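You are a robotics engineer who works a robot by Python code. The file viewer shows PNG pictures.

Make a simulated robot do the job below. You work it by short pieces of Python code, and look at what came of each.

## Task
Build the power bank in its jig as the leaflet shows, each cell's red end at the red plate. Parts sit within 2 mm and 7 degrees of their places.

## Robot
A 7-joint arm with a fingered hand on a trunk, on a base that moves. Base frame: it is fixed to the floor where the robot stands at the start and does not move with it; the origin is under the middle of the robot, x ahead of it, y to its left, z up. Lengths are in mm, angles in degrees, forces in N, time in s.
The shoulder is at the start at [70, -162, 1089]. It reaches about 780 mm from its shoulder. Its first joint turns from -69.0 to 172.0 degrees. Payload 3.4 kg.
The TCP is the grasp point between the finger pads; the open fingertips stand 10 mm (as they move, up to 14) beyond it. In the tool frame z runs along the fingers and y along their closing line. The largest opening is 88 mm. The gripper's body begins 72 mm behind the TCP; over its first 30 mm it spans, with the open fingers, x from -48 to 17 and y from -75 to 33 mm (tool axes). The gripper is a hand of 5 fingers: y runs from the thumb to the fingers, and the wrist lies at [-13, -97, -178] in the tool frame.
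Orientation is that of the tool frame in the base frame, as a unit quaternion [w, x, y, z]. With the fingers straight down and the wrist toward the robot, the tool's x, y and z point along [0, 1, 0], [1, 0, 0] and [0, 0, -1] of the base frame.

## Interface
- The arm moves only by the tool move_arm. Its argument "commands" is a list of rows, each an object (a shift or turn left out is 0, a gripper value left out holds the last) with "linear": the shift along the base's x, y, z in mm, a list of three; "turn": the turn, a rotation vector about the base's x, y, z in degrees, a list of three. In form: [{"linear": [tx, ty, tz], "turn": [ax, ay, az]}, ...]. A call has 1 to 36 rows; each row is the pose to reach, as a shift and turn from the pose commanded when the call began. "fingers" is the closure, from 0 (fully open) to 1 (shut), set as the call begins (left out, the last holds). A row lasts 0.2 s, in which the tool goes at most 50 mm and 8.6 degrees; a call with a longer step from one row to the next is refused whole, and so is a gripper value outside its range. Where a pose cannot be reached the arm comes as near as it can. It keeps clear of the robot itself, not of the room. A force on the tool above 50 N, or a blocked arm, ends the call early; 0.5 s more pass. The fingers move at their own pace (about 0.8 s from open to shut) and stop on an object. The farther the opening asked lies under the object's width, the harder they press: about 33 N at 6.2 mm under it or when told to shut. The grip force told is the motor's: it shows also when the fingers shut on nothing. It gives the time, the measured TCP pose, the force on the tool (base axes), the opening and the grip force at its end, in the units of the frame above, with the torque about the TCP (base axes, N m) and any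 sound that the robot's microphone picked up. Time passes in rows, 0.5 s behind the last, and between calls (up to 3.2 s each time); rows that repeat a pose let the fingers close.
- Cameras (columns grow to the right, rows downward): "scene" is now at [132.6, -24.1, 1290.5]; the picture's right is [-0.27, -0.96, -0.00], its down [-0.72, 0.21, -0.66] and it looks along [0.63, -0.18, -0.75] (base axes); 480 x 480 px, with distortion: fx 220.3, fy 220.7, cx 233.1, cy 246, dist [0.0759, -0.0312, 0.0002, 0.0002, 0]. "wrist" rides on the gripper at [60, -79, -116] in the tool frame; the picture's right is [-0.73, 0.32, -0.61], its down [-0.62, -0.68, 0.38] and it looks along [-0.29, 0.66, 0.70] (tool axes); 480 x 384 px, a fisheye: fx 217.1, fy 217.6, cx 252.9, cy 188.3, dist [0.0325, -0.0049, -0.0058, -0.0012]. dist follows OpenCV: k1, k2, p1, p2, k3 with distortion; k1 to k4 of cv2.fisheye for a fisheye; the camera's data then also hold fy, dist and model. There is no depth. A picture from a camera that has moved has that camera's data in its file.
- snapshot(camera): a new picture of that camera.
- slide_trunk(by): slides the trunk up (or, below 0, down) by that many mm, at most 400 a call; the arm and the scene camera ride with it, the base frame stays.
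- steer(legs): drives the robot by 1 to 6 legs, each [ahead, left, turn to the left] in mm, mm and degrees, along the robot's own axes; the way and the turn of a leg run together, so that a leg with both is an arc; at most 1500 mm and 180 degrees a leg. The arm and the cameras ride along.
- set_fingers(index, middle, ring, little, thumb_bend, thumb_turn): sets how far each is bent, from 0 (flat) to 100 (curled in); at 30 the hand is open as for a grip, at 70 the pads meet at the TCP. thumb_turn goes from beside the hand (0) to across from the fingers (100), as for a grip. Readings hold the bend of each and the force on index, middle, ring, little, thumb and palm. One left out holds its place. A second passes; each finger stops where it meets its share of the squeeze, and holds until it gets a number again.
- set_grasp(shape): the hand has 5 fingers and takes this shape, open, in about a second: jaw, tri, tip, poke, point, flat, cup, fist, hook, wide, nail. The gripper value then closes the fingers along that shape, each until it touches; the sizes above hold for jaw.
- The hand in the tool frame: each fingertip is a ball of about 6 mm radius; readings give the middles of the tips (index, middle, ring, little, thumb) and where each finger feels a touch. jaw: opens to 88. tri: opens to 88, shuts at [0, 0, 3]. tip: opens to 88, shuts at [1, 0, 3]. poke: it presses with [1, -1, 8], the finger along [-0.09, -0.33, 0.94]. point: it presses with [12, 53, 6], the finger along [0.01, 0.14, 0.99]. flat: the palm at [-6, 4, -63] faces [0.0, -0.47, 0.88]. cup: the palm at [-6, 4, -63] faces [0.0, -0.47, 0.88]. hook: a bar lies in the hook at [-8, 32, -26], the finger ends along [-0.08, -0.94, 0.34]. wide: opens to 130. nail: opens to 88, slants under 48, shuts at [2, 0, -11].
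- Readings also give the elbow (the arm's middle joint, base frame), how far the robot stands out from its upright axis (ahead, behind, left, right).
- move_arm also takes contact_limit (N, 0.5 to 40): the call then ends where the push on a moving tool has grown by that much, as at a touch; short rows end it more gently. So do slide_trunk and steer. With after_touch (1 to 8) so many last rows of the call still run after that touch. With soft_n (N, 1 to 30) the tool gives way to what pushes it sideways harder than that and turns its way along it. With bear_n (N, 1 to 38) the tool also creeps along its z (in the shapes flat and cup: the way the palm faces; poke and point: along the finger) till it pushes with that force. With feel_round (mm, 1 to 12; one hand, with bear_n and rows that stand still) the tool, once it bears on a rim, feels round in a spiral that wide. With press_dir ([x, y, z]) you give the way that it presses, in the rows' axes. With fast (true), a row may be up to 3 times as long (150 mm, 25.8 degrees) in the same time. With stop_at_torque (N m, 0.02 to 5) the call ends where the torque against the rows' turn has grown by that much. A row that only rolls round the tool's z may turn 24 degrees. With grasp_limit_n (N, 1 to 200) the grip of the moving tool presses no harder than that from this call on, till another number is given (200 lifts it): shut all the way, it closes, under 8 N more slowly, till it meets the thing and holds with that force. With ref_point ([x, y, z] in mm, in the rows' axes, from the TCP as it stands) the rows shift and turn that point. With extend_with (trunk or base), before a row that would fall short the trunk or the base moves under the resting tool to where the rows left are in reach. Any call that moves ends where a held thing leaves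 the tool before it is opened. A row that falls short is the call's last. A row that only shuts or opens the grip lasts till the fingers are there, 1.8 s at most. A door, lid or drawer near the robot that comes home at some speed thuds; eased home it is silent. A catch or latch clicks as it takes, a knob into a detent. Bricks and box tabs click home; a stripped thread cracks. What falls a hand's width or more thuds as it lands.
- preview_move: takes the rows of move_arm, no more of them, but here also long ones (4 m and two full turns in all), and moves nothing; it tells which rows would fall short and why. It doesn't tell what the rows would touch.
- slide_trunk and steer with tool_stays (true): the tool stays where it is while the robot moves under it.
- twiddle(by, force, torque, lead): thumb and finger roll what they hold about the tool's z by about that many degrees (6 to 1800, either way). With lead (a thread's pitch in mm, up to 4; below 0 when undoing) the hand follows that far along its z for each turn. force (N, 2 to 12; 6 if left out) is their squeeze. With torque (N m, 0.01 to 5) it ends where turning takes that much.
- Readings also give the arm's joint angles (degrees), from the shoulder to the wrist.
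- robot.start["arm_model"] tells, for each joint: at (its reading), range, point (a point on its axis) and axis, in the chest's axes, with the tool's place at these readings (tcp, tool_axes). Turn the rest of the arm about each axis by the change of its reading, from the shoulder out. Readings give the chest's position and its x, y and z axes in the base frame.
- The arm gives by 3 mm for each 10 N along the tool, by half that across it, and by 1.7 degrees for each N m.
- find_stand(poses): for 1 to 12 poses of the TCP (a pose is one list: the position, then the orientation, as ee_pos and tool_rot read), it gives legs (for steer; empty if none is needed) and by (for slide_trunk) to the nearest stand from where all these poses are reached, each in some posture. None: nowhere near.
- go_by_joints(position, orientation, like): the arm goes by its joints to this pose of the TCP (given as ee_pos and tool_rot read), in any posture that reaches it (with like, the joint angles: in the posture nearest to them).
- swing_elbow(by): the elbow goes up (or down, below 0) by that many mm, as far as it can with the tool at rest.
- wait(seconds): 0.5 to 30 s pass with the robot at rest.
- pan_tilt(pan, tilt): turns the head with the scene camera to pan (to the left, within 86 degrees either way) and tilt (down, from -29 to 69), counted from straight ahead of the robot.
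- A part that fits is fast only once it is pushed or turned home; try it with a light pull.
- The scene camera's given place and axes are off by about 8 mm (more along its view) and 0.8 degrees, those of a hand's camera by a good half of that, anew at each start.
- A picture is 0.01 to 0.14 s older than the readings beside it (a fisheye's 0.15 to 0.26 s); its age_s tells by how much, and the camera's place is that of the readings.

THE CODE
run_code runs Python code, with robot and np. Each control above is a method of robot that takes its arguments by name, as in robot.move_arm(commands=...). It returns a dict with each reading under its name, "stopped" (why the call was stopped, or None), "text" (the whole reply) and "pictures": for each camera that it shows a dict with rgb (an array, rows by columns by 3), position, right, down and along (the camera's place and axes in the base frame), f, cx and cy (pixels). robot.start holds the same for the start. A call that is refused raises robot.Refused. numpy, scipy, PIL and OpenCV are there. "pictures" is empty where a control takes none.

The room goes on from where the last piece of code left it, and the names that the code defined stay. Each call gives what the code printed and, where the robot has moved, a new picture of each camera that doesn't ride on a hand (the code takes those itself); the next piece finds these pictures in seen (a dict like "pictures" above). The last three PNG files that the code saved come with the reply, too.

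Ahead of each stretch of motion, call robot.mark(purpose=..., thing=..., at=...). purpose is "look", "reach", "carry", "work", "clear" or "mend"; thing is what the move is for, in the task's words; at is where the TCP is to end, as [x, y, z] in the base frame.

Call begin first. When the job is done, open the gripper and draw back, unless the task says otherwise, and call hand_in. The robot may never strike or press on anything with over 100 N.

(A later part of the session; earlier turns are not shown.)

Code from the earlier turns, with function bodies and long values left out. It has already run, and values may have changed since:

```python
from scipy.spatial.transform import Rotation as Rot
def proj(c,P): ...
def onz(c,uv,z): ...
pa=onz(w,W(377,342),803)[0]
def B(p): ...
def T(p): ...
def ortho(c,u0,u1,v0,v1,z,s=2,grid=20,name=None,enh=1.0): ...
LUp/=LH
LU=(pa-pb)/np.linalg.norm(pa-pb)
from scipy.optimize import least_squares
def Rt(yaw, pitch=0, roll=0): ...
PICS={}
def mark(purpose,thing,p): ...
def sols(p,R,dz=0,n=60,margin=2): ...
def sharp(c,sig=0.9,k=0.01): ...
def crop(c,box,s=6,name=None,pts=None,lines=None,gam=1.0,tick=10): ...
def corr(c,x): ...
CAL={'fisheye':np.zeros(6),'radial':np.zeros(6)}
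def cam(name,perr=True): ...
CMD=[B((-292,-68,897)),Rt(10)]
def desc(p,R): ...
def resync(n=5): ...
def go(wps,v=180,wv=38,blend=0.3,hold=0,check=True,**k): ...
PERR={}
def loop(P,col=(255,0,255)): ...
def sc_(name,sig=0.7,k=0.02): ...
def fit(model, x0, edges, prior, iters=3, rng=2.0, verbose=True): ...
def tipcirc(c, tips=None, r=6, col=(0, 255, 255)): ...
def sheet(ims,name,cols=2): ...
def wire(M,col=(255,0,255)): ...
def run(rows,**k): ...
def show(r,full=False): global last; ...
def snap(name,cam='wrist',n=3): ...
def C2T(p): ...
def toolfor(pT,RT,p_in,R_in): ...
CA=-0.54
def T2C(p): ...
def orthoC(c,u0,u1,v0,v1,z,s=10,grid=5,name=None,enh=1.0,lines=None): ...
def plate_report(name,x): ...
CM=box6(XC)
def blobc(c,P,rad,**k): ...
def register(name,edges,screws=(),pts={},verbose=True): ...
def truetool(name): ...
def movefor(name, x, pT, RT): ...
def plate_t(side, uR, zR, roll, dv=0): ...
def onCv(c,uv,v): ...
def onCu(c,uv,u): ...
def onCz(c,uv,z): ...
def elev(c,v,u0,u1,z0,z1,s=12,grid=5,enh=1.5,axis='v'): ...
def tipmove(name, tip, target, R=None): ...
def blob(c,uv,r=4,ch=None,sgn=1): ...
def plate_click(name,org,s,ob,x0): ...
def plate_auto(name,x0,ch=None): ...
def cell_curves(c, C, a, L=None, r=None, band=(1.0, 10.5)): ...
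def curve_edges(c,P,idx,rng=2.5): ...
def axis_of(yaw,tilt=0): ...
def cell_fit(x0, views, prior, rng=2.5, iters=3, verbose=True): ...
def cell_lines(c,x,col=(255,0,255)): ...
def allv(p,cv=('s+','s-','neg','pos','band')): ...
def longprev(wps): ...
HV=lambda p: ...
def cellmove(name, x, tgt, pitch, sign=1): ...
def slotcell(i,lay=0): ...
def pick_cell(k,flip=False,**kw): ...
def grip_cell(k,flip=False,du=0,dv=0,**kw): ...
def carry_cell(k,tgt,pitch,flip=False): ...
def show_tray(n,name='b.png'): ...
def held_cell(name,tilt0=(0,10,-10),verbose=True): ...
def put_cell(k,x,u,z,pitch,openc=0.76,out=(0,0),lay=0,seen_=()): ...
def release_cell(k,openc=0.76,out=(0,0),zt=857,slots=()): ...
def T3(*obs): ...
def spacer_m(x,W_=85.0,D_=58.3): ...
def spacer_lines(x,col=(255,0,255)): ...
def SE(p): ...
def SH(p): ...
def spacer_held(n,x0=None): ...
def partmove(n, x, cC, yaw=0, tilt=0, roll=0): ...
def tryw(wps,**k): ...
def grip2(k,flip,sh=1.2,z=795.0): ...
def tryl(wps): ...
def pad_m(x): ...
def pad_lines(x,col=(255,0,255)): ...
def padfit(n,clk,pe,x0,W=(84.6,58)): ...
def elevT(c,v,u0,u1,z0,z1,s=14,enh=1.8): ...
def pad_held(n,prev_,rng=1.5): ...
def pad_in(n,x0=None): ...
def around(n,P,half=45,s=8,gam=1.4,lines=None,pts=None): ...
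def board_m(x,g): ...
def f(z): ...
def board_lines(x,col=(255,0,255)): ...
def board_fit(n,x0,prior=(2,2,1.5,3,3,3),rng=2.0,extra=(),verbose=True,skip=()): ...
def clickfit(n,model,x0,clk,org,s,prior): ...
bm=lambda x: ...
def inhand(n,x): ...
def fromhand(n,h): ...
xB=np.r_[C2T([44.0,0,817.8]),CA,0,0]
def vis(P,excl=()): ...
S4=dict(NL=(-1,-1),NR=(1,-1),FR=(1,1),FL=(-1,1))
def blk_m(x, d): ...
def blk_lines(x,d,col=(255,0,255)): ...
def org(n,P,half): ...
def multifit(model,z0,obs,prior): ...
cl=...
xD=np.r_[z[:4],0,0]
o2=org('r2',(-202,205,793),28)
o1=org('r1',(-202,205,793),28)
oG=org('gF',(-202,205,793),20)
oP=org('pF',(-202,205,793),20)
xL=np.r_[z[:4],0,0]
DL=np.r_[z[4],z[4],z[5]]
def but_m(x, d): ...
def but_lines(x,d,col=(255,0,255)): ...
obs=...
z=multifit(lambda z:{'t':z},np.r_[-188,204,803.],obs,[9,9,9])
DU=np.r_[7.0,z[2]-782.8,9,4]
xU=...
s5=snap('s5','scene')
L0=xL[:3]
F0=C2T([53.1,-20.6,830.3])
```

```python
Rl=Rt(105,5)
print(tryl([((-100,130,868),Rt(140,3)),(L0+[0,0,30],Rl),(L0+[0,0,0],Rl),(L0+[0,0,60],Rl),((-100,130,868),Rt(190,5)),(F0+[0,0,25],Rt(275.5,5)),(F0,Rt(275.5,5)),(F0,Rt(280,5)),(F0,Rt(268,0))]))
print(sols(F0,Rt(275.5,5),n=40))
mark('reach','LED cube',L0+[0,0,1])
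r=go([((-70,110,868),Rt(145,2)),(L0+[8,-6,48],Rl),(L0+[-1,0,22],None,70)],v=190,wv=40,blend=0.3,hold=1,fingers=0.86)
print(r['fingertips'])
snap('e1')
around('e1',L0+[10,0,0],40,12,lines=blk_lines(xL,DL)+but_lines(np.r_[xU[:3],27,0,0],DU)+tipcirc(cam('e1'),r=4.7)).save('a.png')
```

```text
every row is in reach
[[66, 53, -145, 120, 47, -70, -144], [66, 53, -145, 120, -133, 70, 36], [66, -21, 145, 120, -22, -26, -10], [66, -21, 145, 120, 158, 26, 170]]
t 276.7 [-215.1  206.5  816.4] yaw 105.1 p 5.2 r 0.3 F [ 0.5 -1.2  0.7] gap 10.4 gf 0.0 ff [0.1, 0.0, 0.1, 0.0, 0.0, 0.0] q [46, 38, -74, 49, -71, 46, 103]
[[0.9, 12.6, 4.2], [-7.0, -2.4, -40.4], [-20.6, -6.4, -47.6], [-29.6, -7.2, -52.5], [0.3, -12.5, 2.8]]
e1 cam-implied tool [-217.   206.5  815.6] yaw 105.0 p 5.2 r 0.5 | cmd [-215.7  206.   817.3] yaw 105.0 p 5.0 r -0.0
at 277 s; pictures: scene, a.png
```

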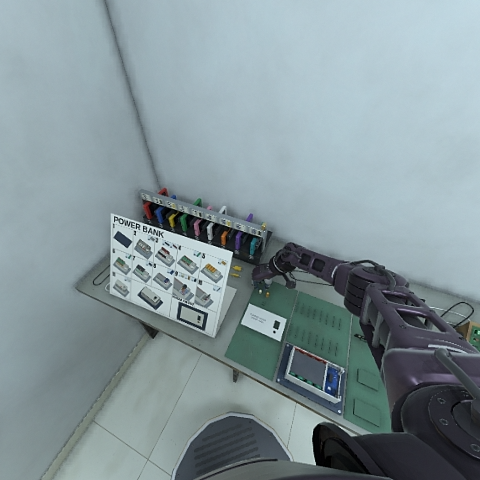

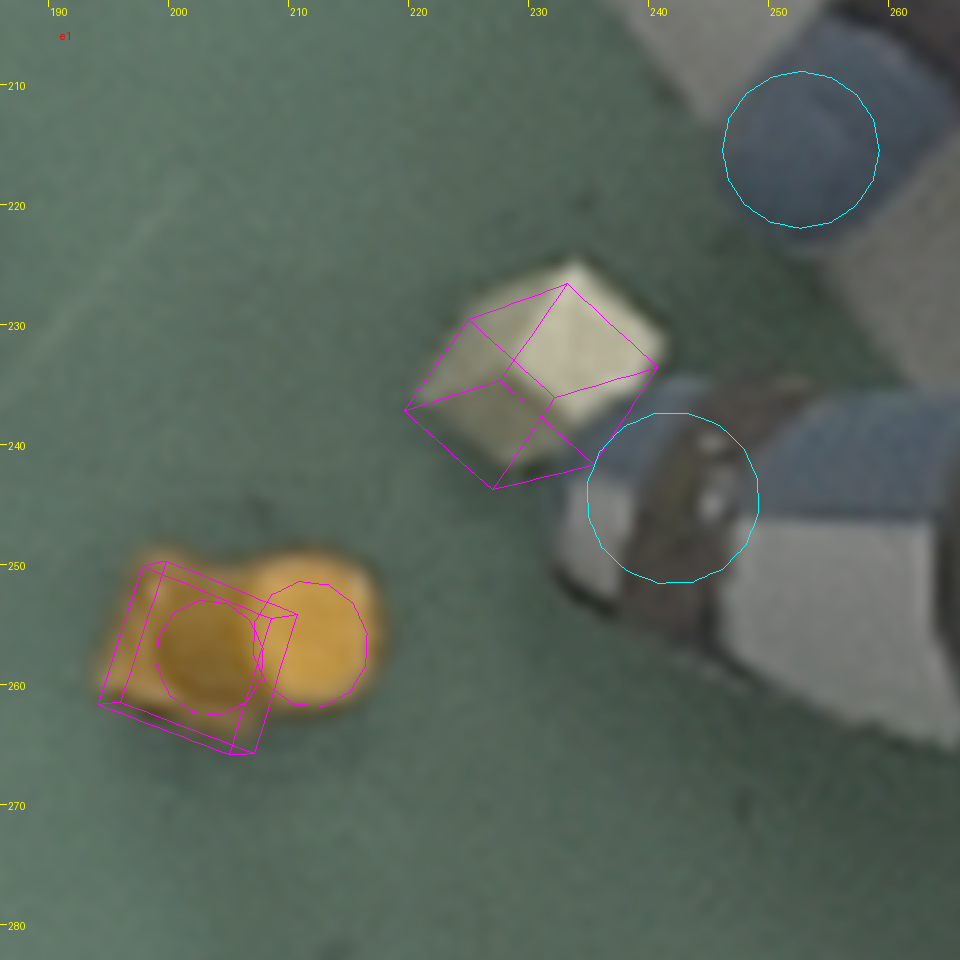

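```python
oe=org('e1',L0+[10,0,0],40)
obs={'r2':{k:o2+np.array(q)/10 for k,q in dict(FL=(170,108),FR=(248,160),NR=(226,238),NL=(143,182),bNL=(72,240),bNR=(135,292),bFL=(90,180)).items()},
'r1':{k:o1+np.array(q)/10 for k,q in dict(FL=(165,110),FR=(242,157),NR=(220,228),NL=(137,182),bNL=(83,226),bNR=(148,270),bFL=(100,165)).items()},
'e1':{k:oe+np.array(q)/12 for k,q in dict(NL=(577,259),FL=(669,341),NR=(510,355),bNL=(470,303),bNR=(413,396),bFR=(507,468)).items()}}
z=multifit(lambda z:blk_m(np.r_[z[:4],0,0],[z[4],z[5],z[6]]),np.r_[xL[:4],8,8,12.5],obs,[9,9,9,20,5,5,5]); DL=np.r_[z[4:6].mean(),z[4:6].mean(),z[6]]
lm=lambda x:blk_m(x,DL)
xL1=clickfit('e1',lm,np.r_[z[:4],0,0],dict(NL=(577,259),FL=(669,341),NR=(510,355),bNL=(470,303),bNR=(413,396),bFR=(507,468)),oe,12,[3,3,.7,8,.1,.1])
pw,Rw=truetool('e1'); print(desc(pw,Rw),(Rw.T@(B(xL1[:3])-pw)).round(1))
ub=T(onz(cam('e1'),oe+np.array([316,632])/12,801.5)); print('button',ub, (ub-xL1[:3]).round(1))
around('e1',L0+[10,0,0],40,12,lines=blk_lines(xL1,DL)+but_lines(np.r_[ub,27,0,0],[7.7,18.7,9.2,4])).save('a.png')
```

```text
[-215.17  205.03  797.38    9.62    8.14    7.88   13.32] rms 0.7
clickfit [-215.13  204.9   797.43   10.97   -0.01    0.  ] max res px 0.48
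[-215.9  206.4  816.2] yaw 105.0 p 5.2 r 0.4 [ 1.6  1.3 18.7]
button [[-187.95716433  203.49955401  801.5       ]] [[27.2 -1.4  4.1]]
Traceback (most recent call last):
  File "code163", line 10, in <module>
    around('e1',L0+[10,0,0],40,12,lines=blk_lines(xL1,DL)+but_lines(np.r_[ub,27,0,0],[7.7,18.7,9.2,4])).save('a.png')
                                                                    ~~~~~^^^^^^^^^^^
ValueError: all the input arrays must have same number of dimensions, but the array at index 0 has 2 dimension(s) and the array at index 1 has 1 dimension(s)
at 277 s; pictures: none, as the robot has not moved
```

```python
ub=ub[0]
d=Rw@np.array([0.55,2.5,18.9]); tg=T(CMD[0]+d); print(tg)
mark('reach','LED cube',tg)
r=go([(T(CMD[0]+Rw@np.array([0.55,2.0,8])),None),(tg,None)],v=25,blend=0,contact_limit=1.5)
print(r['fingertips'])
snap('e2')
crop(sc_('e2'),(200,195,280,275),12,'a.png',lines=blk_lines(xL1-[0,0,1.1,0,0,0],DL)+but_lines(np.r_[ub,27,0,0],[7.7,18.7,9.2,4])+tipcirc(cam('e2'),r=4.7),gam=1.3)
```

```text
[-216.24389727  205.13127412  798.2863762 ]
t 278.6 [-214.6  205.8  797.2] yaw 105.2 p 5.1 r 0.3 F [-0.9 -0.5  0.4] gap 10.4 gf 0.0 ff [0.1, 0.1, 0.1, 0.0, 0.0, 0.1] q [45, 35, -72, 42, -70, 46, 98]
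[[0.9, 12.6, 4.2], [-7.0, -2.4, -40.4], [-20.6, -6.4, -47.6], [-29.6, -7.2, -52.5], [0.3, -12.5, 2.8]]
e2 cam-implied tool [-216.1  205.   798.1] yaw 105.1 p 5.2 r 0.4 | cmd [-216.2  205.1  798.3] yaw 105.0 p 5.0 r -0.0
at 279 s; pictures: scene, a.png
```

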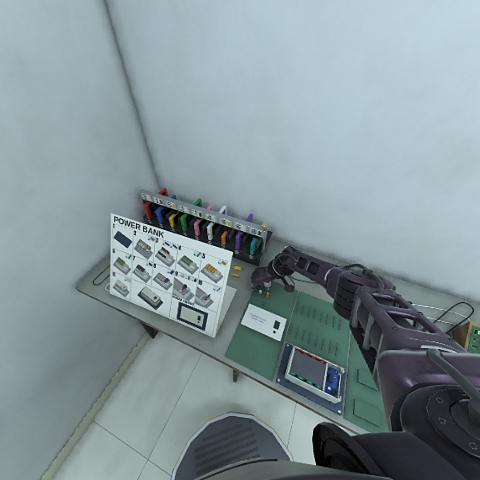

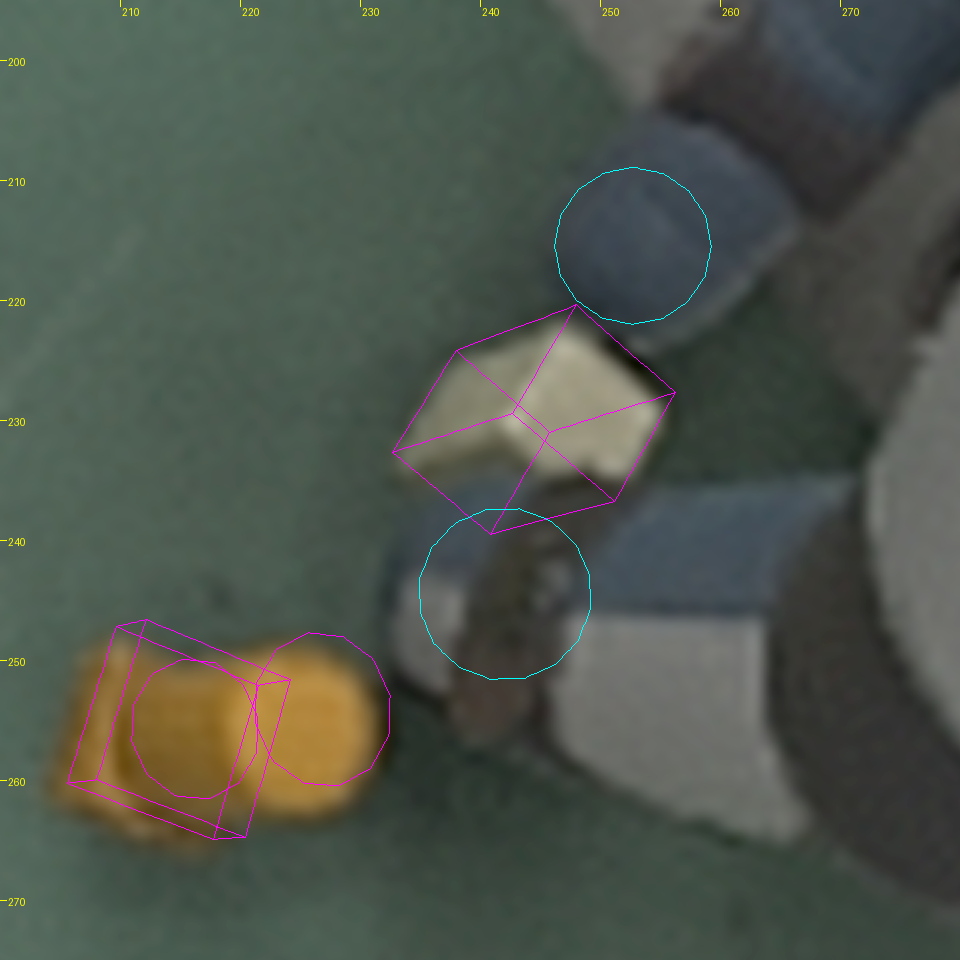

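```python
xL2=clickfit('e2',lm,xL1-[0,0,1.1,0,0,0],dict(NL=(563,321),FL=(662,405),NR=(507,422),bNL=(445,368),bNR=(392,465)),(200,195),12,[3,3,3,3,.1,.1])
pw,Rw=truetool('e2'); print(desc(pw,Rw),(Rw.T@(B(xL2[:3])-pw)).round(1))
# relative to e1: use LED top, button top as landmarks
c1,c2=cam('e1'),cam('e2')
for zt in (795.5,796.5,797.5):
    A=[T(onz(c1,oe+np.array(q)/12,z_))[0] for q,z_ in (((577,259),zt),((669,341),zt),((510,355),zt),((316,632),zt+5.5),((470,303),zt-13.3),((413,396),zt-13.3))]
    U=[np.array([200,195])+np.array(q)/12 for q in ((563,321),(662,405),(507,422),(303,735),(445,368),(392,465))]
    o=least_squares(lambda d:(proj(c2,B(np.array(A)+d))-U).ravel(),[0,0,0.]); ctr=(A[1]+A[2])/2+o.x
    print(zt,o.x.round(2),(Rw.T@(B(ctr)-pw)).round(1),np.abs(o.fun).max().round(2))
```

```text
clickfit [-215.54  205.7   794.03   11.62   -0.01    0.01] max res px 0.47
[-215.3  205.4  797.6] yaw 105.1 p 5.1 r 0.4 [-0.3  0.4  3.6]
795.5 [ 0.8   0.39 -1.37] [-0.3  0.4  3.5] 0.65
796.5 [ 0.8   0.38 -1.49] [ 0.1 -0.1  2.6] 0.66
797.5 [ 0.8   0.37 -1.61] [ 0.5 -0.7  1.8] 0.67
at 279 s; pictures: none, as the robot has not moved
```

```python
r=go([(T(CMD[0]+Rw@np.array([-0.5,0.2,1.9])),None)],v=10)
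r=run([{}]*3,fingers=0.965,grasp_limit_n=5); print(r['fingertips'])
snap('e3')
crop(sc_('e3'),(200,195,280,275),12,'a.png',lines=tipcirc(cam('e3'),r=4.7),gam=1.3)
```

```text
t 279.4 [-216.1  206.5  798.1] yaw 105.0 p 5.2 r 0.5 F [-0.6 -0.3 -0.2] gap 10.4 gf 0.2 ff [0.1, 0.0, 0.0, 0.1, 0.0, 0.0] q [45, 34, -72, 41, -70, 46, 97]
t 280.7 [-216.2  206.4  798. ] yaw 105.0 p 5.2 r 0.5 F [-0.1  0.8  0.1] gap 3.8 gf 3.6 ff [4.4, 0.1, 0.1, 0.0, 4.3, 0.1] q [45, 34, -72, 41, -70, 46, 97]
    mean force: [-0.16, -0.08, 0.04]
    touch: [[1.6, 4.8, 3.0], -, -, -, [0.0, -4.9, 3.0]]
[[0.5, 8.0, 3.7], [-6.9, -3.2, -46.4], [-20.5, -5.6, -51.5], [-31.0, -7.1, -55.5], [-0.2, -8.7, 1.8]]
e3 cam-implied tool [-217.   205.4  796.9] yaw 105.0 p 5.1 r 0.4 | cmd [-216.4  205.6  796.4] yaw 105.0 p 5.0 r -0.0
at 281 s; pictures: scene, a.png
```

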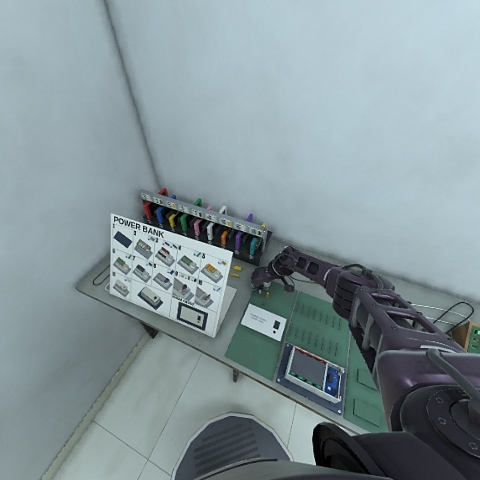

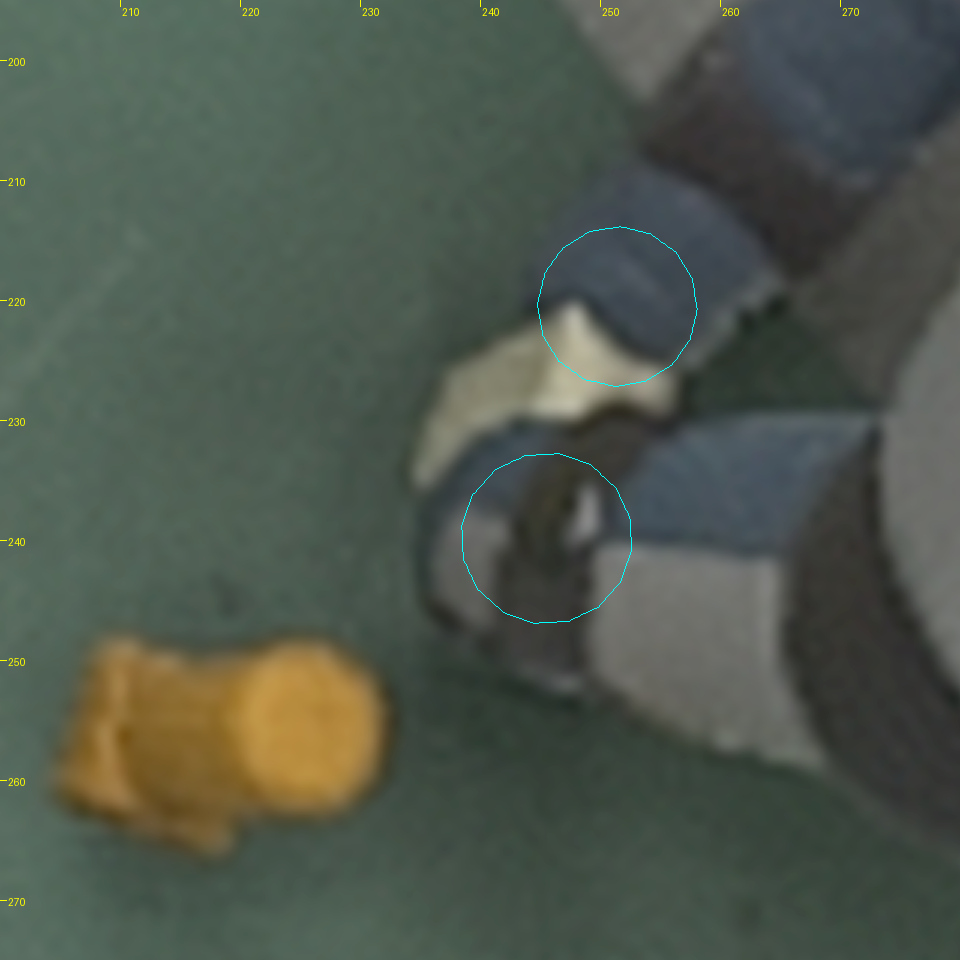

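```python
p=T(CMD[0]); mark('carry','LED cube',F0+[0,0,1])
r=go([(p+[-0.5,0,10],None,35),(p+[0,-2,32],None,70)],blend=0.1,hold=1); print(r['fingertips'])
snap('e4',n=6)
crop(sc_('e4'),(225,205,270,250),22,'a.png',gam=1.2,tick=5)
```

```text
t 282.0 [-216.2  203.1  829.5] yaw 105.1 p 5.2 r 0.4 F [1.  0.8 0.4] gap 5.5 gf 5.1 ff [4.6, 0.0, 0.0, 0.0, 4.6, 0.0] q [47, 41, -75, 55, -73, 45, 108]
    touch: [[0.7, 4.6, 2.4], -, -, -, [1.6, -4.6, 2.7]]
[[1.1, 7.1, 3.5], [-7.2, -3.4, -47.9], [-20.9, -4.0, -53.9], [-31.3, -5.2, -57.4], [0.7, -9.0, 1.4]]
e4 cam-implied tool [-216.7  202.3  828.9] yaw 105.1 p 5.2 r 0.3 | cmd [-216.4  203.6  828.4] yaw 105.0 p 5.0 r -0.0
at 282 s; pictures: scene, a.png
```

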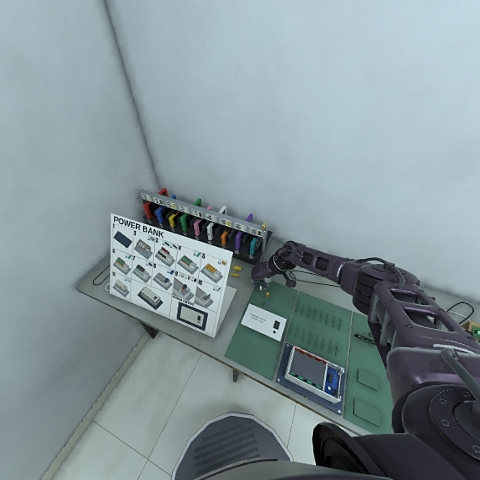

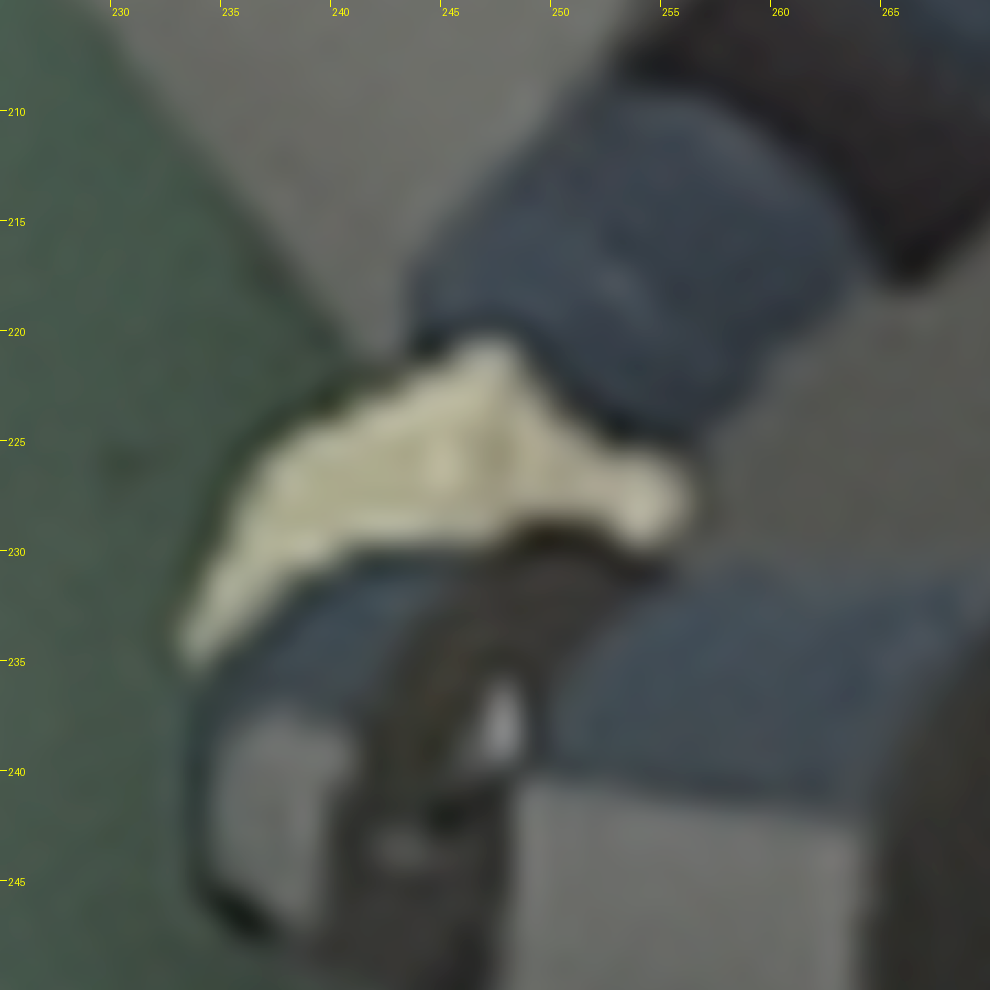

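```python
pw,Rw=truetool('e4')
def led_fit(n,h0,clk,o,s,prior=(1,1,1.2,6,8,3)):
    x=clickfit(n,lm,fromhand(n,h0),clk,o,s,prior); h=inhand(n,x); pw,Rw=truetool(n); M=lm(x)
    print('top in tool',h[0].round(2),'bottom',(Rw.T@(B(M['b'])-pw)).round(2),'axes(u,v,z) in tool\n',h[1].round(2).T); return x,h
xx=xL2.copy(); xx[2]+=1.1
h0=inhand('e2',xx); h0=(np.array([0.5,-0.6,1.5]),h0[1])
ck=dict(NL=(492,332),FL=(693,492),bNL=(250,452),bNR=(172,655))
x4,HL=led_fit('e4',h0,ck,(225,205),22)
ed=[('e4','NL','bNL',dict(t0=.15,t1=.85,n=8)),('e4','bNL','bNR',dict(t0=.15,t1=.85,n=8))]
x4b=fit(lm,x4,ed,[.5,.5,.5,4,4,3],rng=1.2)
crop(sc_('e4'),(225,205,270,250),22,'a.png',gam=1.2,tick=5,lines=blk_lines(x4,DL)+blk_lines(x4b,DL,(0,255,255)))
```

```text
clickfit [-216.09  202.26  828.46   15.3    -6.     -0.23] max res px 0.39
top in tool [ 0.65 -0.1   0.71] bottom [ 0.62 -0.28 14.03] axes(u,v,z) in tool
 [[-0.   -1.   -0.01]
 [-1.    0.   -0.  ]
 [ 0.    0.01 -1.  ]]
fit [-216.15  202.29  828.5    14.23   -5.5     0.82]
   [('e4', 'NL', 'bNL', 8, 0.01), ('e4', 'bNL', 'bNR', 8, 0.01)]
at 282 s; pictures: a.png
```

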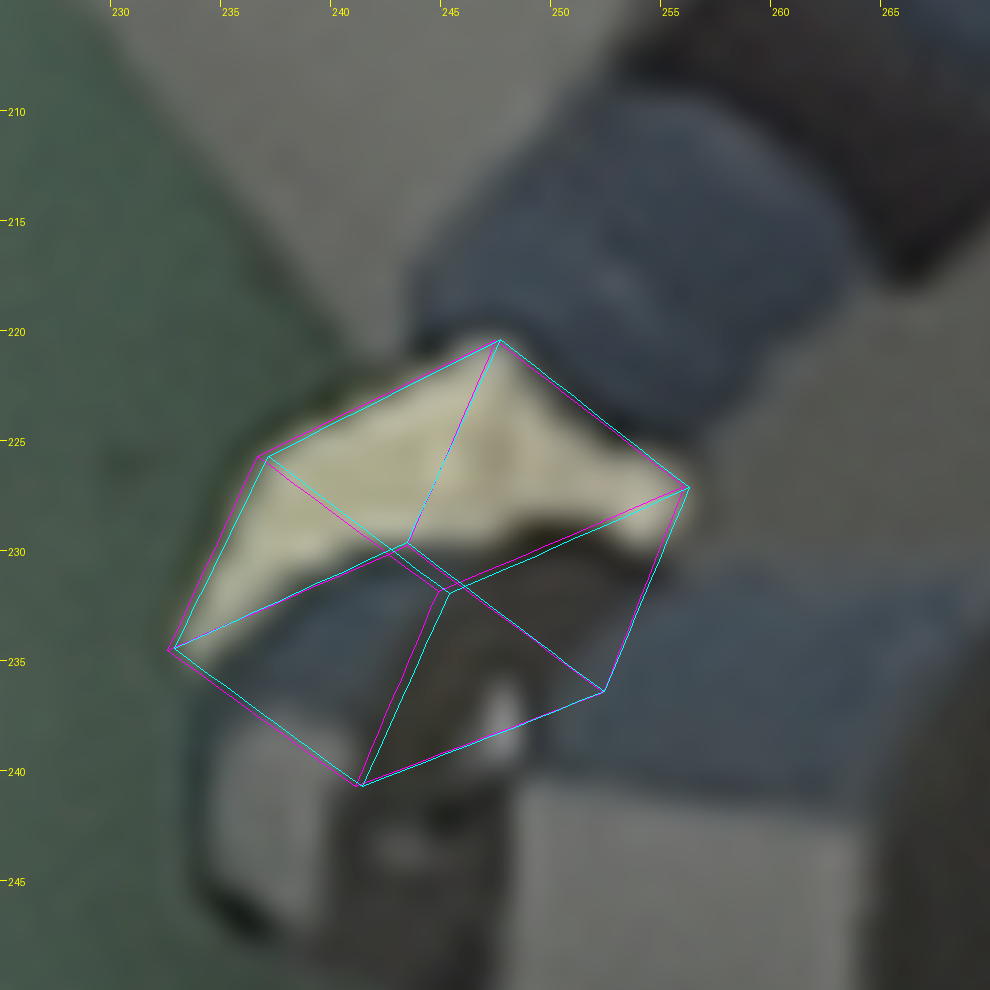

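```python
Q={'ledput':(F0,Rt(269.5)),'but':(ub,Rt(27)),'butput':(C2T([42,-19,838]),Rt(0)),'disp113':(xD[:3],Rt(113)),'disp293':(xD[:3],Rt(293)),'dput90':(C2T([42,6,842]),Rt(89.5)),'dput270':(C2T([42,6,842]),Rt(269.5)),'port0':((137,184,802),Rt(0)),'port180':((137,184,802),Rt(180)),'pput270':(C2T([63,0,840]),Rt(269.5)),'lid0':((-168,105,796),Rt(0)),'lid180':((-168,105,796),Rt(180))}
for dz in (0,40):
    print('dz',dz)
    for k,(p,R) in Q.items():
        s=sols(p,R,dz=dz,n=40); print('  ',k,s if isinstance(s,str) else s[:4])
sheet([orthoC(sc_(n),32,62,-30,0,z_,s=18,enh=1.5) for n,z_ in (('b9',819.9),('b9',821.4),('b8',819.9))],'a.png',3)
```

```text
dz 0
   ledput [[67, 50, -145, 117, -124, 70, 39], [67, 50, -145, 117, 56, -70, -141]]
   but [[67, 40, -132, 81, 8, -39, 125], [54, 46, -107, 81, 10, -41, 104], [30, 45, -67, 81, 11, -44, 75], [16, 37, -40, 81, 10, -47, 55]]
   butput [[-7, 70, -76, 126, -24, -79, 134], [-32, 65, -45, 126, 154, 74, -58], [-48, 52, -21, 126, -26, -66, 105], [-52, 42, -11, 126, 155, 61, -86]]
   disp113 none 5
   disp293 [[63, 69, -145, 88, -141, 49, -5], [47, 73, -121, 88, 37, -54, 167], [44, 74, -117, 88, -144, 54, -14], [26, 75, -94, 88, 34, -58, 160]]
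   dput90 [[56, 84, -136, 107, -107, -17, 152], [32, 85, -110, 107, -113, -14, 156], [22, 85, -99, 107, 65, 13, -22], [2, 85, -77, 107, -120, -12, 162]]
   dput270 [[72, 51, -145, 115, -119, 70, 33], [72, 51, -145, 115, 61, -70, -147], [71, -21, 144, 115, 127, 15, -158], [72, -20, 145, 115, -50, -14, 18]]
   port0 [[51, 75, -132, 88, -23, -39, 160], [31, 78, -107, 88, -21, -36, 150], [7, 78, -76, 88, 162, 34, -40], [4, 77, -73, 88, -18, -34, 139]]
   port180 none 6
   pput270 [[70, 54, -145, 117, -123, 71, 33], [70, 54, -145, 117, 57, -71, -147], [67, -21, 141, 117, 133, 20, -163], [68, -20, 142, 117, -45, -19, 14]]
   lid0 [[70, 28, -145, 97, -158, 68, -22], [53, 40, -116, 97, 13, -74, 137], [25, 42, -74, 97, 1, -78, 111], [10, 35, -50, 97, -8, -77, 95]]
   lid180 [[63, 29, -127, 48, -37, 64, 36], [62, 29, -123, 48, 139, -65, -143], [52, 32, -95, 48, -66, 73, 44], [50, 33, -90, 48, 111, -75, -135]]
dz 40
   ledput [[62, 44, -145, 107, -123, 65, 38], [62, 44, -145, 107, 57, -65, -142], [46, 54, -120, 107, -129, 78, 28], [44, 54, -118, 107, 50, -79, -153]]
   but [[60, 36, -130, 69, 4, -34, 128], [49, 40, -108, 69, 6, -35, 109], [29, 40, -69, 69, 7, -37, 78], [17, 33, -42, 69, 7, -39, 56]]
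   butput [[14, 65, -102, 116, 157, 79, -35], [14, 65, -102, 116, -23, -79, 145], [-8, 65, -75, 116, -26, -75, 135], [-30, 58, -45, 116, 152, 68, -58]]
   disp113 none 22
   disp293 [[55, 60, -145, 77, -138, 42, 0], [41, 66, -120, 77, 38, -49, 169], [27, 68, -98, 77, -145, 53, -18], [20, 68, -89, 77, 34, -54, 159]]
   dput90 [[46, 76, -131, 98, -105, -23, 152], [27, 78, -108, 98, -113, -18, 158], [25, 78, -105, 98, 65, 18, -22], [8, 78, -85, 98, -125, -14, 166]]
   dput270 [[66, 46, -145, 106, -119, 65, 33], [66, 46, -145, 106, 61, -65, -147], [52, 54, -123, 106, -125, 77, 25], [50, 55, -120, 106, 54, -78, -156]]
   port0 [[43, 67, -129, 77, -26, -38, 169], [29, 70, -108, 77, 155, 35, -22], [28, 70, -107, 77, -25, -35, 158], [-2, 69, -63, 77, 159, 30, -44]]
   port180 none 23
   pput270 [[64, 49, -145, 107, -123, 65, 34], [64, 49, -145, 107, 57, -65, -146], [45, 58, -116, 107, -130, 79, 23], [45, 58, -116, 107, 50, -79, -157]]
   lid0 [[63, 25, -144, 86, -159, 63, -21], [48, 36, -115, 86, 11, -69, 138], [24, 38, -76, 86, -2, -71, 113], [9, 31, -51, 86, -11, -69, 97]]
   lid180 [[54, 17, -138, 21, -19, 71, 23], [52, 19, -119, 21, 141, -73, -153], [51, 19, -116, 21, -42, 73, 27], [47, 20, -93, 21, -64, 77, 30]]
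at 282 s; pictures: a.png
```

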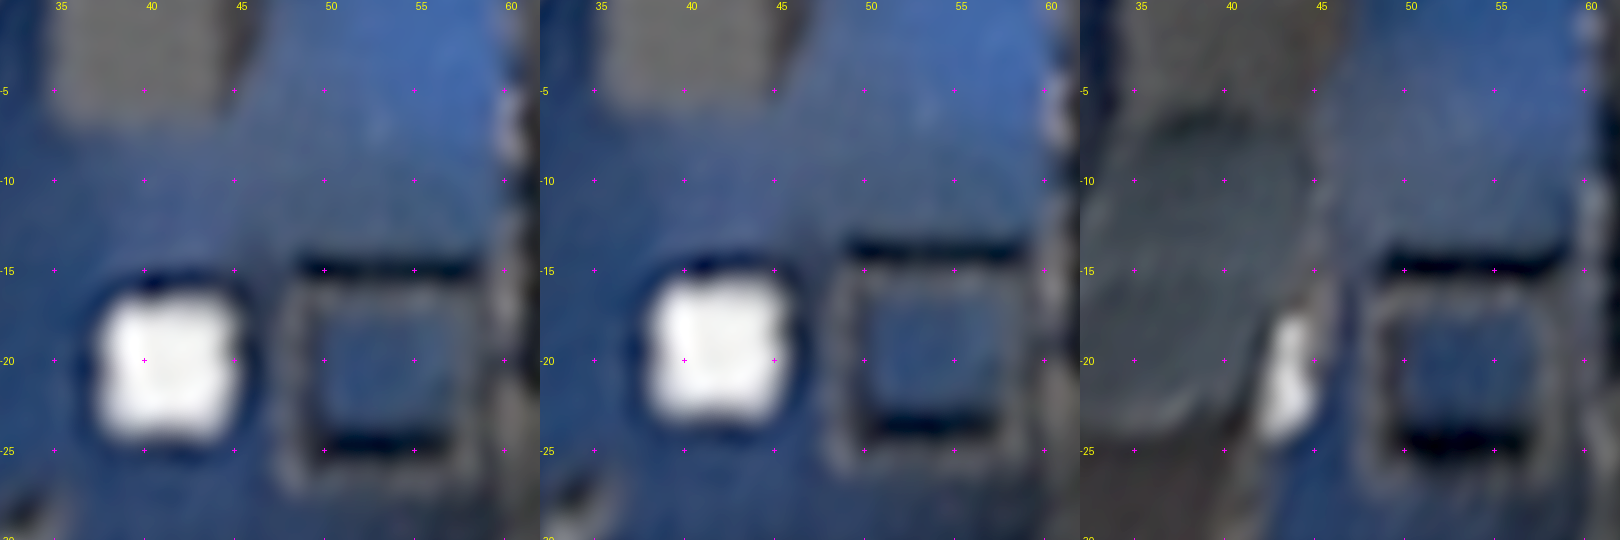

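```python
r=robot.slide_trunk(by=40); show(r); CMD[0]=CMD[0]+[0,0,40]; resync()
Rp=Rt(269.5); FC=np.array([53.1,-20.8])
tcp=lambda c,h,R: T(B(C2T(c))-R@h)
tg=tcp([*FC,848],HL[0],Rp); print(tg)
wps=[((-120,130,872),Rt(165,3)),(tg+[-22,18,22],Rt(255)),(tg+[0,0,10],Rp,90),(tg,None,40)]
print(tryw(wps,v=170,wv=40,blend=0.3))
mark('carry','LED cube',tcp([*FC,831],HL[0],Rp))
r=go(wps,v=170,wv=40,blend=0.3,hold=1); print(r['fingertips'])
snap('e5',n=5)
crop(sc_('e5'),(150,150,330,330),6,'a.png',lines=board_lines(xB)+wire(CM,(0,255,255)),gam=1.4)
```

```text
t 283.1 [-216.2  204.2  870.1] yaw 105.2 p 5.1 r 0.4 F [0.3 0.3 0. ] gap 5.5 gf 5.0 ff [4.6, 0.0, 0.1, 0.1, 4.6, 0.1] q [49, 42, -78, 55, -71, 44, 108]
    touch: [[1.7, 4.0, 2.8], -, -, -, [0.9, -4.3, 2.3]]
   cmd [-217.   202.8  869. ] yaw 105.0 p 5.0 r -0.0 (ang 0.63)
[ 55.14322044  -7.85528466 848.71011134]
(24, 'every row is in reach')
t 288.3 [ 55.   -7.2 848.1] yaw -90.4 p 0.3 r 0.4 F [ 0.3 -0.3 -0.5] gap 5.5 gf 5.2 ff [4.6, 0.0, 0.0, 0.0, 4.6, 0.1] q [55, 53, -131, 112, -128, 75, 33]
    touch: [[1.0, 4.0, 3.8], -, -, -, [1.4, -4.1, 3.6]]
[[1.1, 7.1, 3.5], [-7.2, -3.4, -47.9], [-20.9, -4.0, -53.9], [-31.3, -5.2, -57.4], [0.7, -9.0, 1.4]]
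e5 cam-implied tool [ 55.9  -9.7 849.1] yaw -90.4 p 0.2 r 0.3 | cmd [ 55.1  -7.9 848.7] yaw -90.5 p -0.0 r -0.0
at 288 s; pictures: scene, a.png
```

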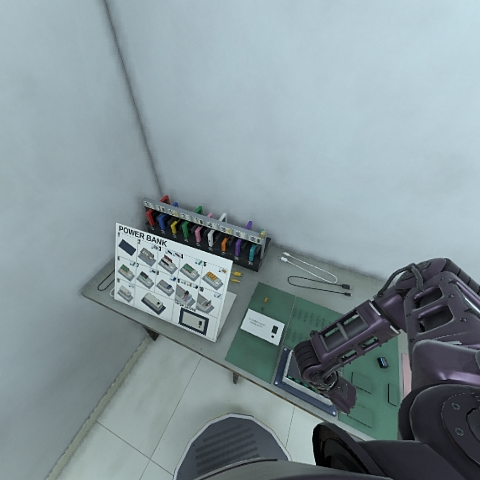

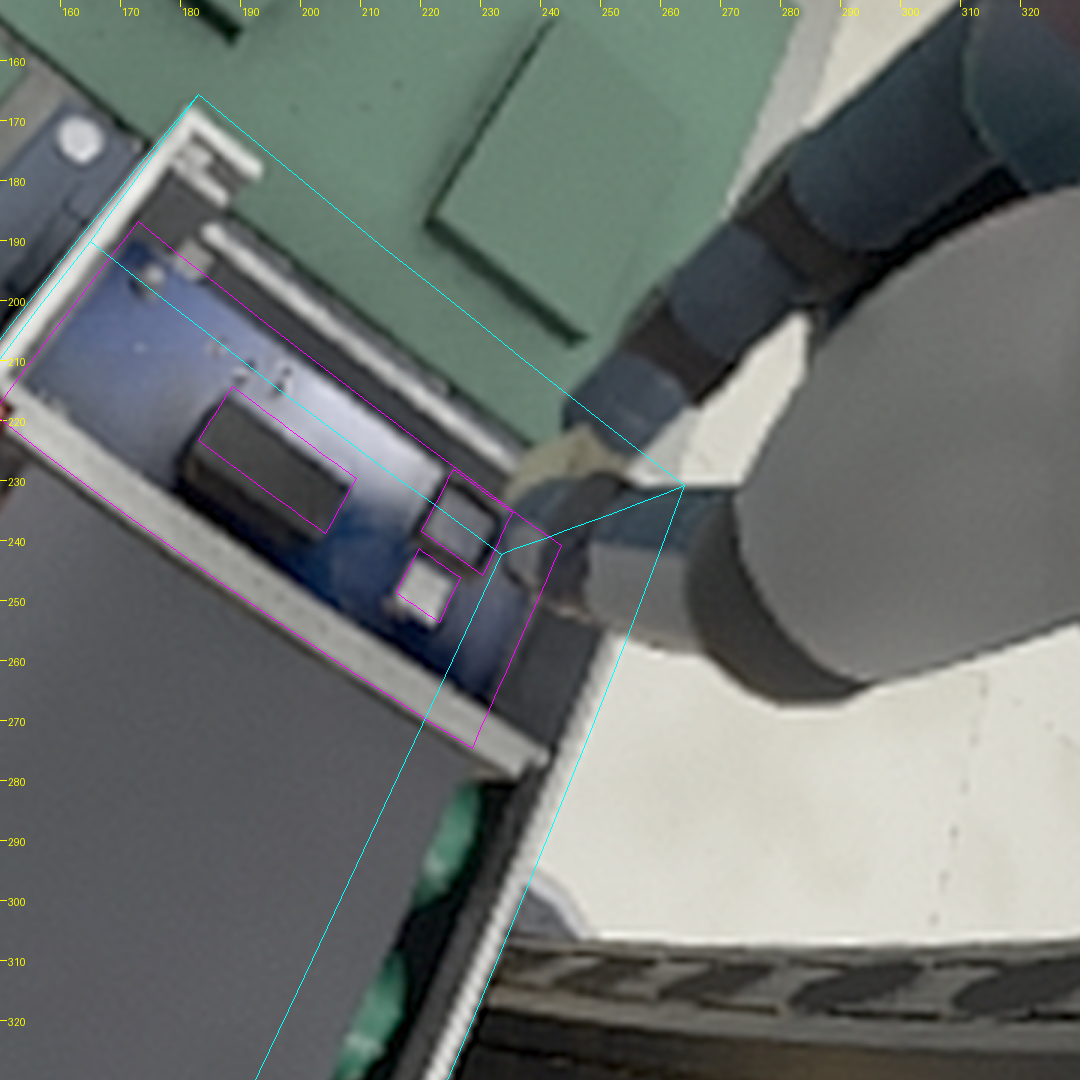

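```python
for nme,(uu,vv) in dict(dLN=(23.3,-33),dLF=(23.3,33),dRN=(28.3,-33),dRF=(28.3,33)).items(): CM[nme]=C2T([uu,vv,835.3])
G270=[('tFL','tFR',dict(t0=0.1,t1=0.97,n=16)),('iNL','iNR',dict(t0=0.72,t1=0.8,n=4)),('tNL','tNR',dict(t0=0.1,t1=0.62,n=10)),('tFR','tNR',dict(t0=0.02,t1=0.11,n=4)),('tNL','tFL',dict(n=10)),('dLN','dLF',dict(n=10))]
register('e5',G270,('sFR','sFL'))
def wireC(col=(0,255,255)): return loop([CM[k] for k in ('tNL','tNR','tFR','tFL')],col)+[(CM['dLN'],CM['dLF'],col),(CM['dRN'],CM['dRF'],col)]
crop(sc_('e5'),(40,140,300,384),4,'a.png',lines=board_lines(xB)+wireC(),gam=1.4)
sheet([orthoC(sc_(n),32,62,-30,20,z_,s=16,enh=1.5) for n,z_ in (('e5',820.0),('e5',821.4),('e5',825.4),('b9',825.4))],'b.png',4)
```

```text
e5 reg [ 0.63 -1.34 -0.48  0.06 -0.09 -0.13] ['sFR'] n 50 rms 0.42 tool [ 56.1  -8.  849.9] yaw -90.6 p 0.2 r 0.4
at 288 s; pictures: a.png, b.png
```

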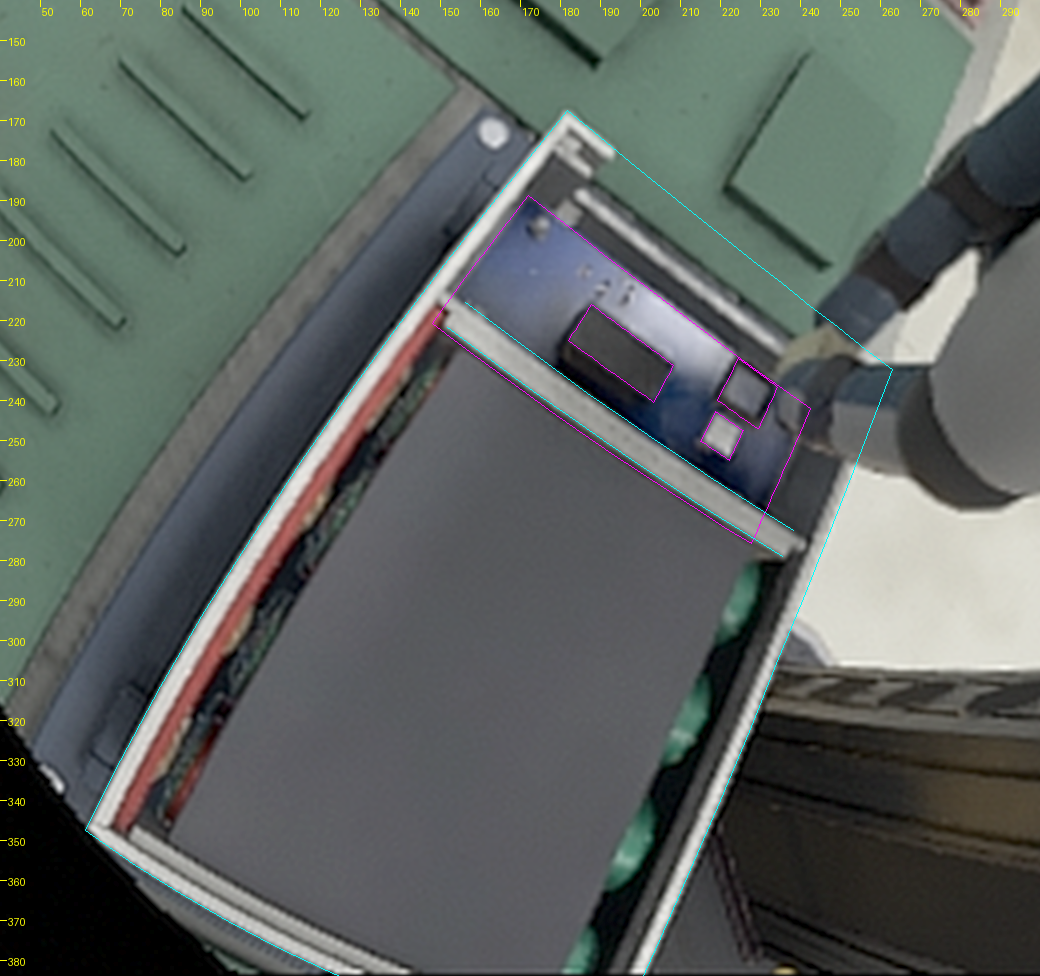

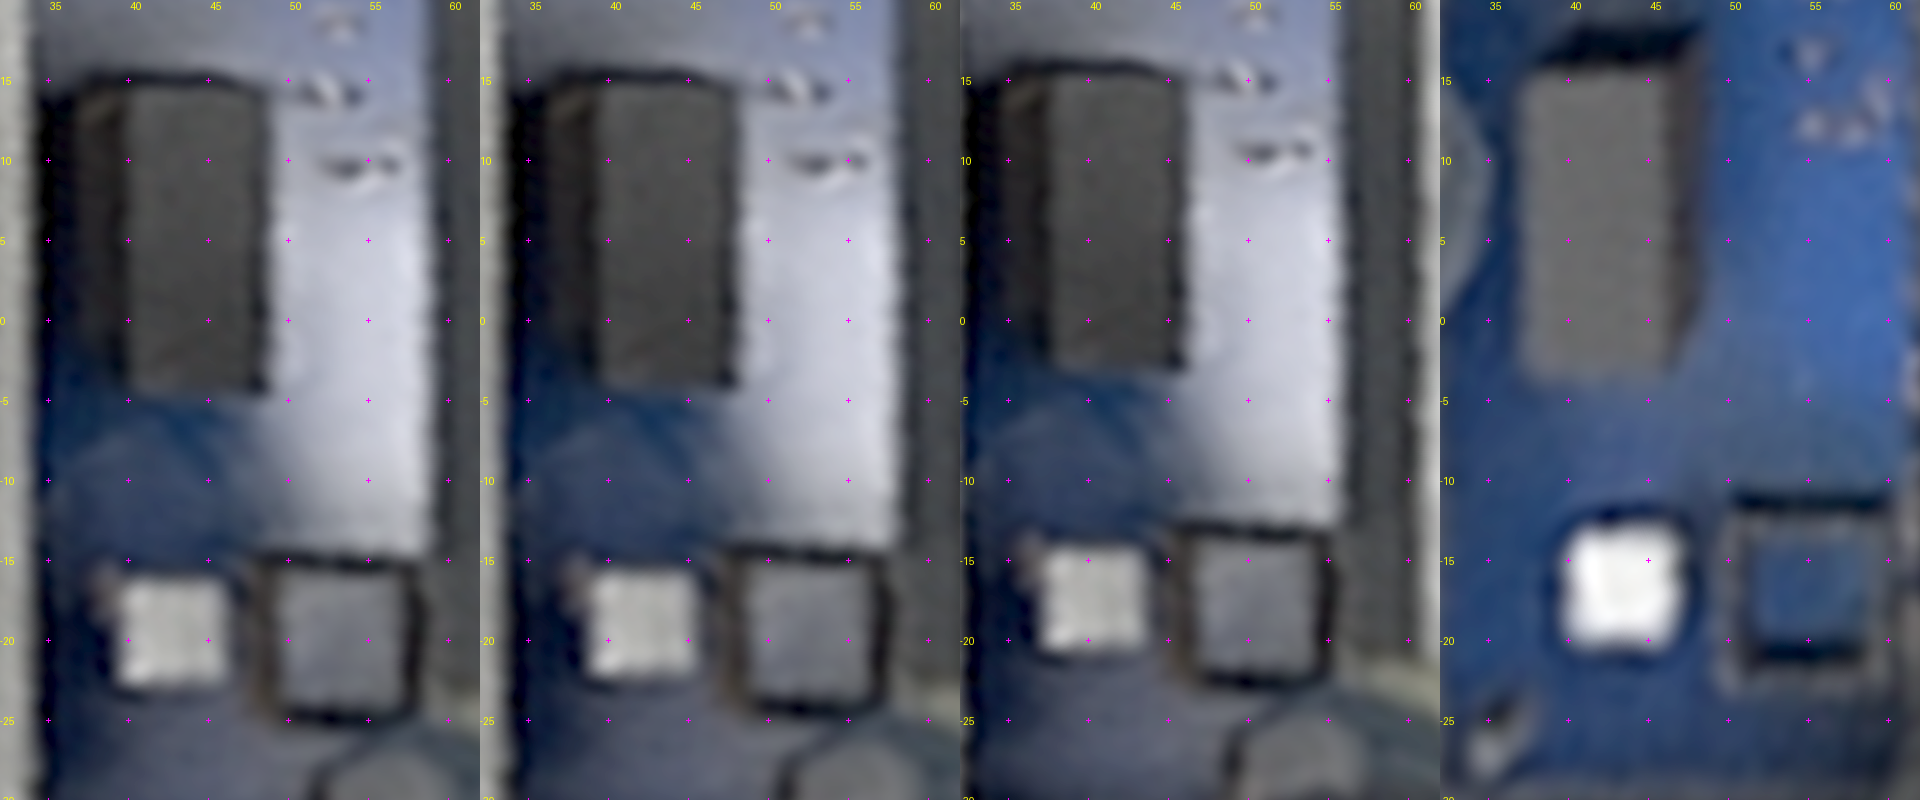

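```python
FC=np.array([53.3,-20.85]); SWC=np.array([41.9,-19.2]); KC=np.array([41.7,6.0])
def frame_lines(col=(255,255,0)): return loop([C2T([FC[0]+a*4.25,FC[1]+b*4.25,820.0]) for a,b in S4.values()],col)
def rep(x,M,yaw0=0):
    print('top',T2C(M['t']).round(2),'bottom',T2C(M['b']).round(2),'ang',((x[3:6]-[CA+yaw0,0,0]+180)%360-180).round(1))
xh=fromhand('e5',HL); rep(xh,lm(xh),180)
im1=crop(sc_('e5'),(215,205,270,260),14,gam=1.5,tick=5,lines=blk_lines(xh,DL)+frame_lines())
w=partmove('e5',xh,[*FC,834.9],180)
r=go([w],v=22,wv=10,contact_limit=2); print(r['fingertips'])
snap('e6',n=5); register('e6',G270,('sFR',))
xh=fromhand('e6',HL); rep(xh,lm(xh),180)
sheet([im1,crop(sc_('e6'),(215,205,270,260),14,gam=1.5,tick=5,lines=blk_lines(xh,DL)+frame_lines()),crop(sc_('e6'),(215,205,270,260),14,gam=1.5,tick=5)],'a.png',3)
```

```text
top [ 54.08 -20.91 849.16] bottom [ 53.85 -20.86 835.84] ang [ 0.2 -1.  -0.2]
t 289.7 [ 55.9  -7.1 835.2] yaw -90.6 p -0.5 r -0.0 F [ 0.4 -0.2 -0.2] gap 5.5 gf 5.4 ff [4.7, 0.1, 0.0, 0.0, 4.6, 0.0] q [54, 51, -131, 108, -126, 74, 32]
    touch: [[1.3, 4.2, 3.7], -, -, -, [1.1, -3.9, 3.3]]
[[1.1, 7.1, 3.5], [-7.2, -3.4, -47.9], [-20.9, -4.0, -53.9], [-31.3, -5.2, -57.4], [0.7, -9.0, 1.4]]
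e6 cam-implied tool [ 55.3  -9.5 835.8] yaw -90.6 p -0.4 r 0.1 | cmd [ 54.3  -7.8 834.5] yaw -90.7 p -1.0 r -0.2
e6 reg [ 0.3  -0.52 -0.35  0.06 -0.01 -0.  ] ['sFR'] n 40 rms 0.16 tool [ 55.7  -8.  836. ] yaw -90.6 p -0.4 r 0.0
top [ 53.63 -20.98 835.28] bottom [ 53.54 -21.01 821.96] ang [ 0.1 -0.4  0.1]
at 290 s; pictures: scene
```

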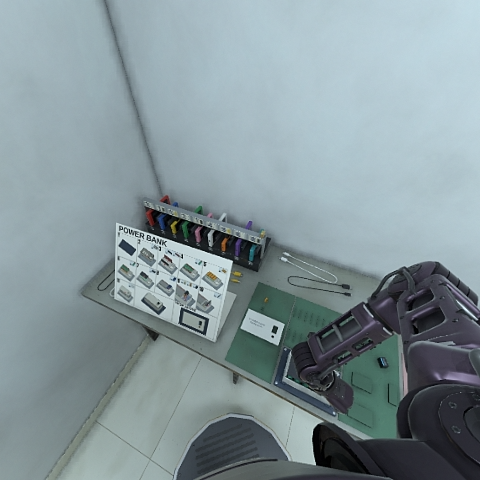

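```python
sheet([im1,crop(sc_('e6'),(215,205,270,260),14,gam=1.5,tick=5,lines=blk_lines(xh,DL)+frame_lines()),crop(sc_('e5'),(215,205,270,260),14,gam=1.5,tick=5),crop(sc_('e6'),(215,205,270,260),14,gam=1.5,tick=5)],'a.png',2)
```

```text
at 290 s; pictures: a.png
```

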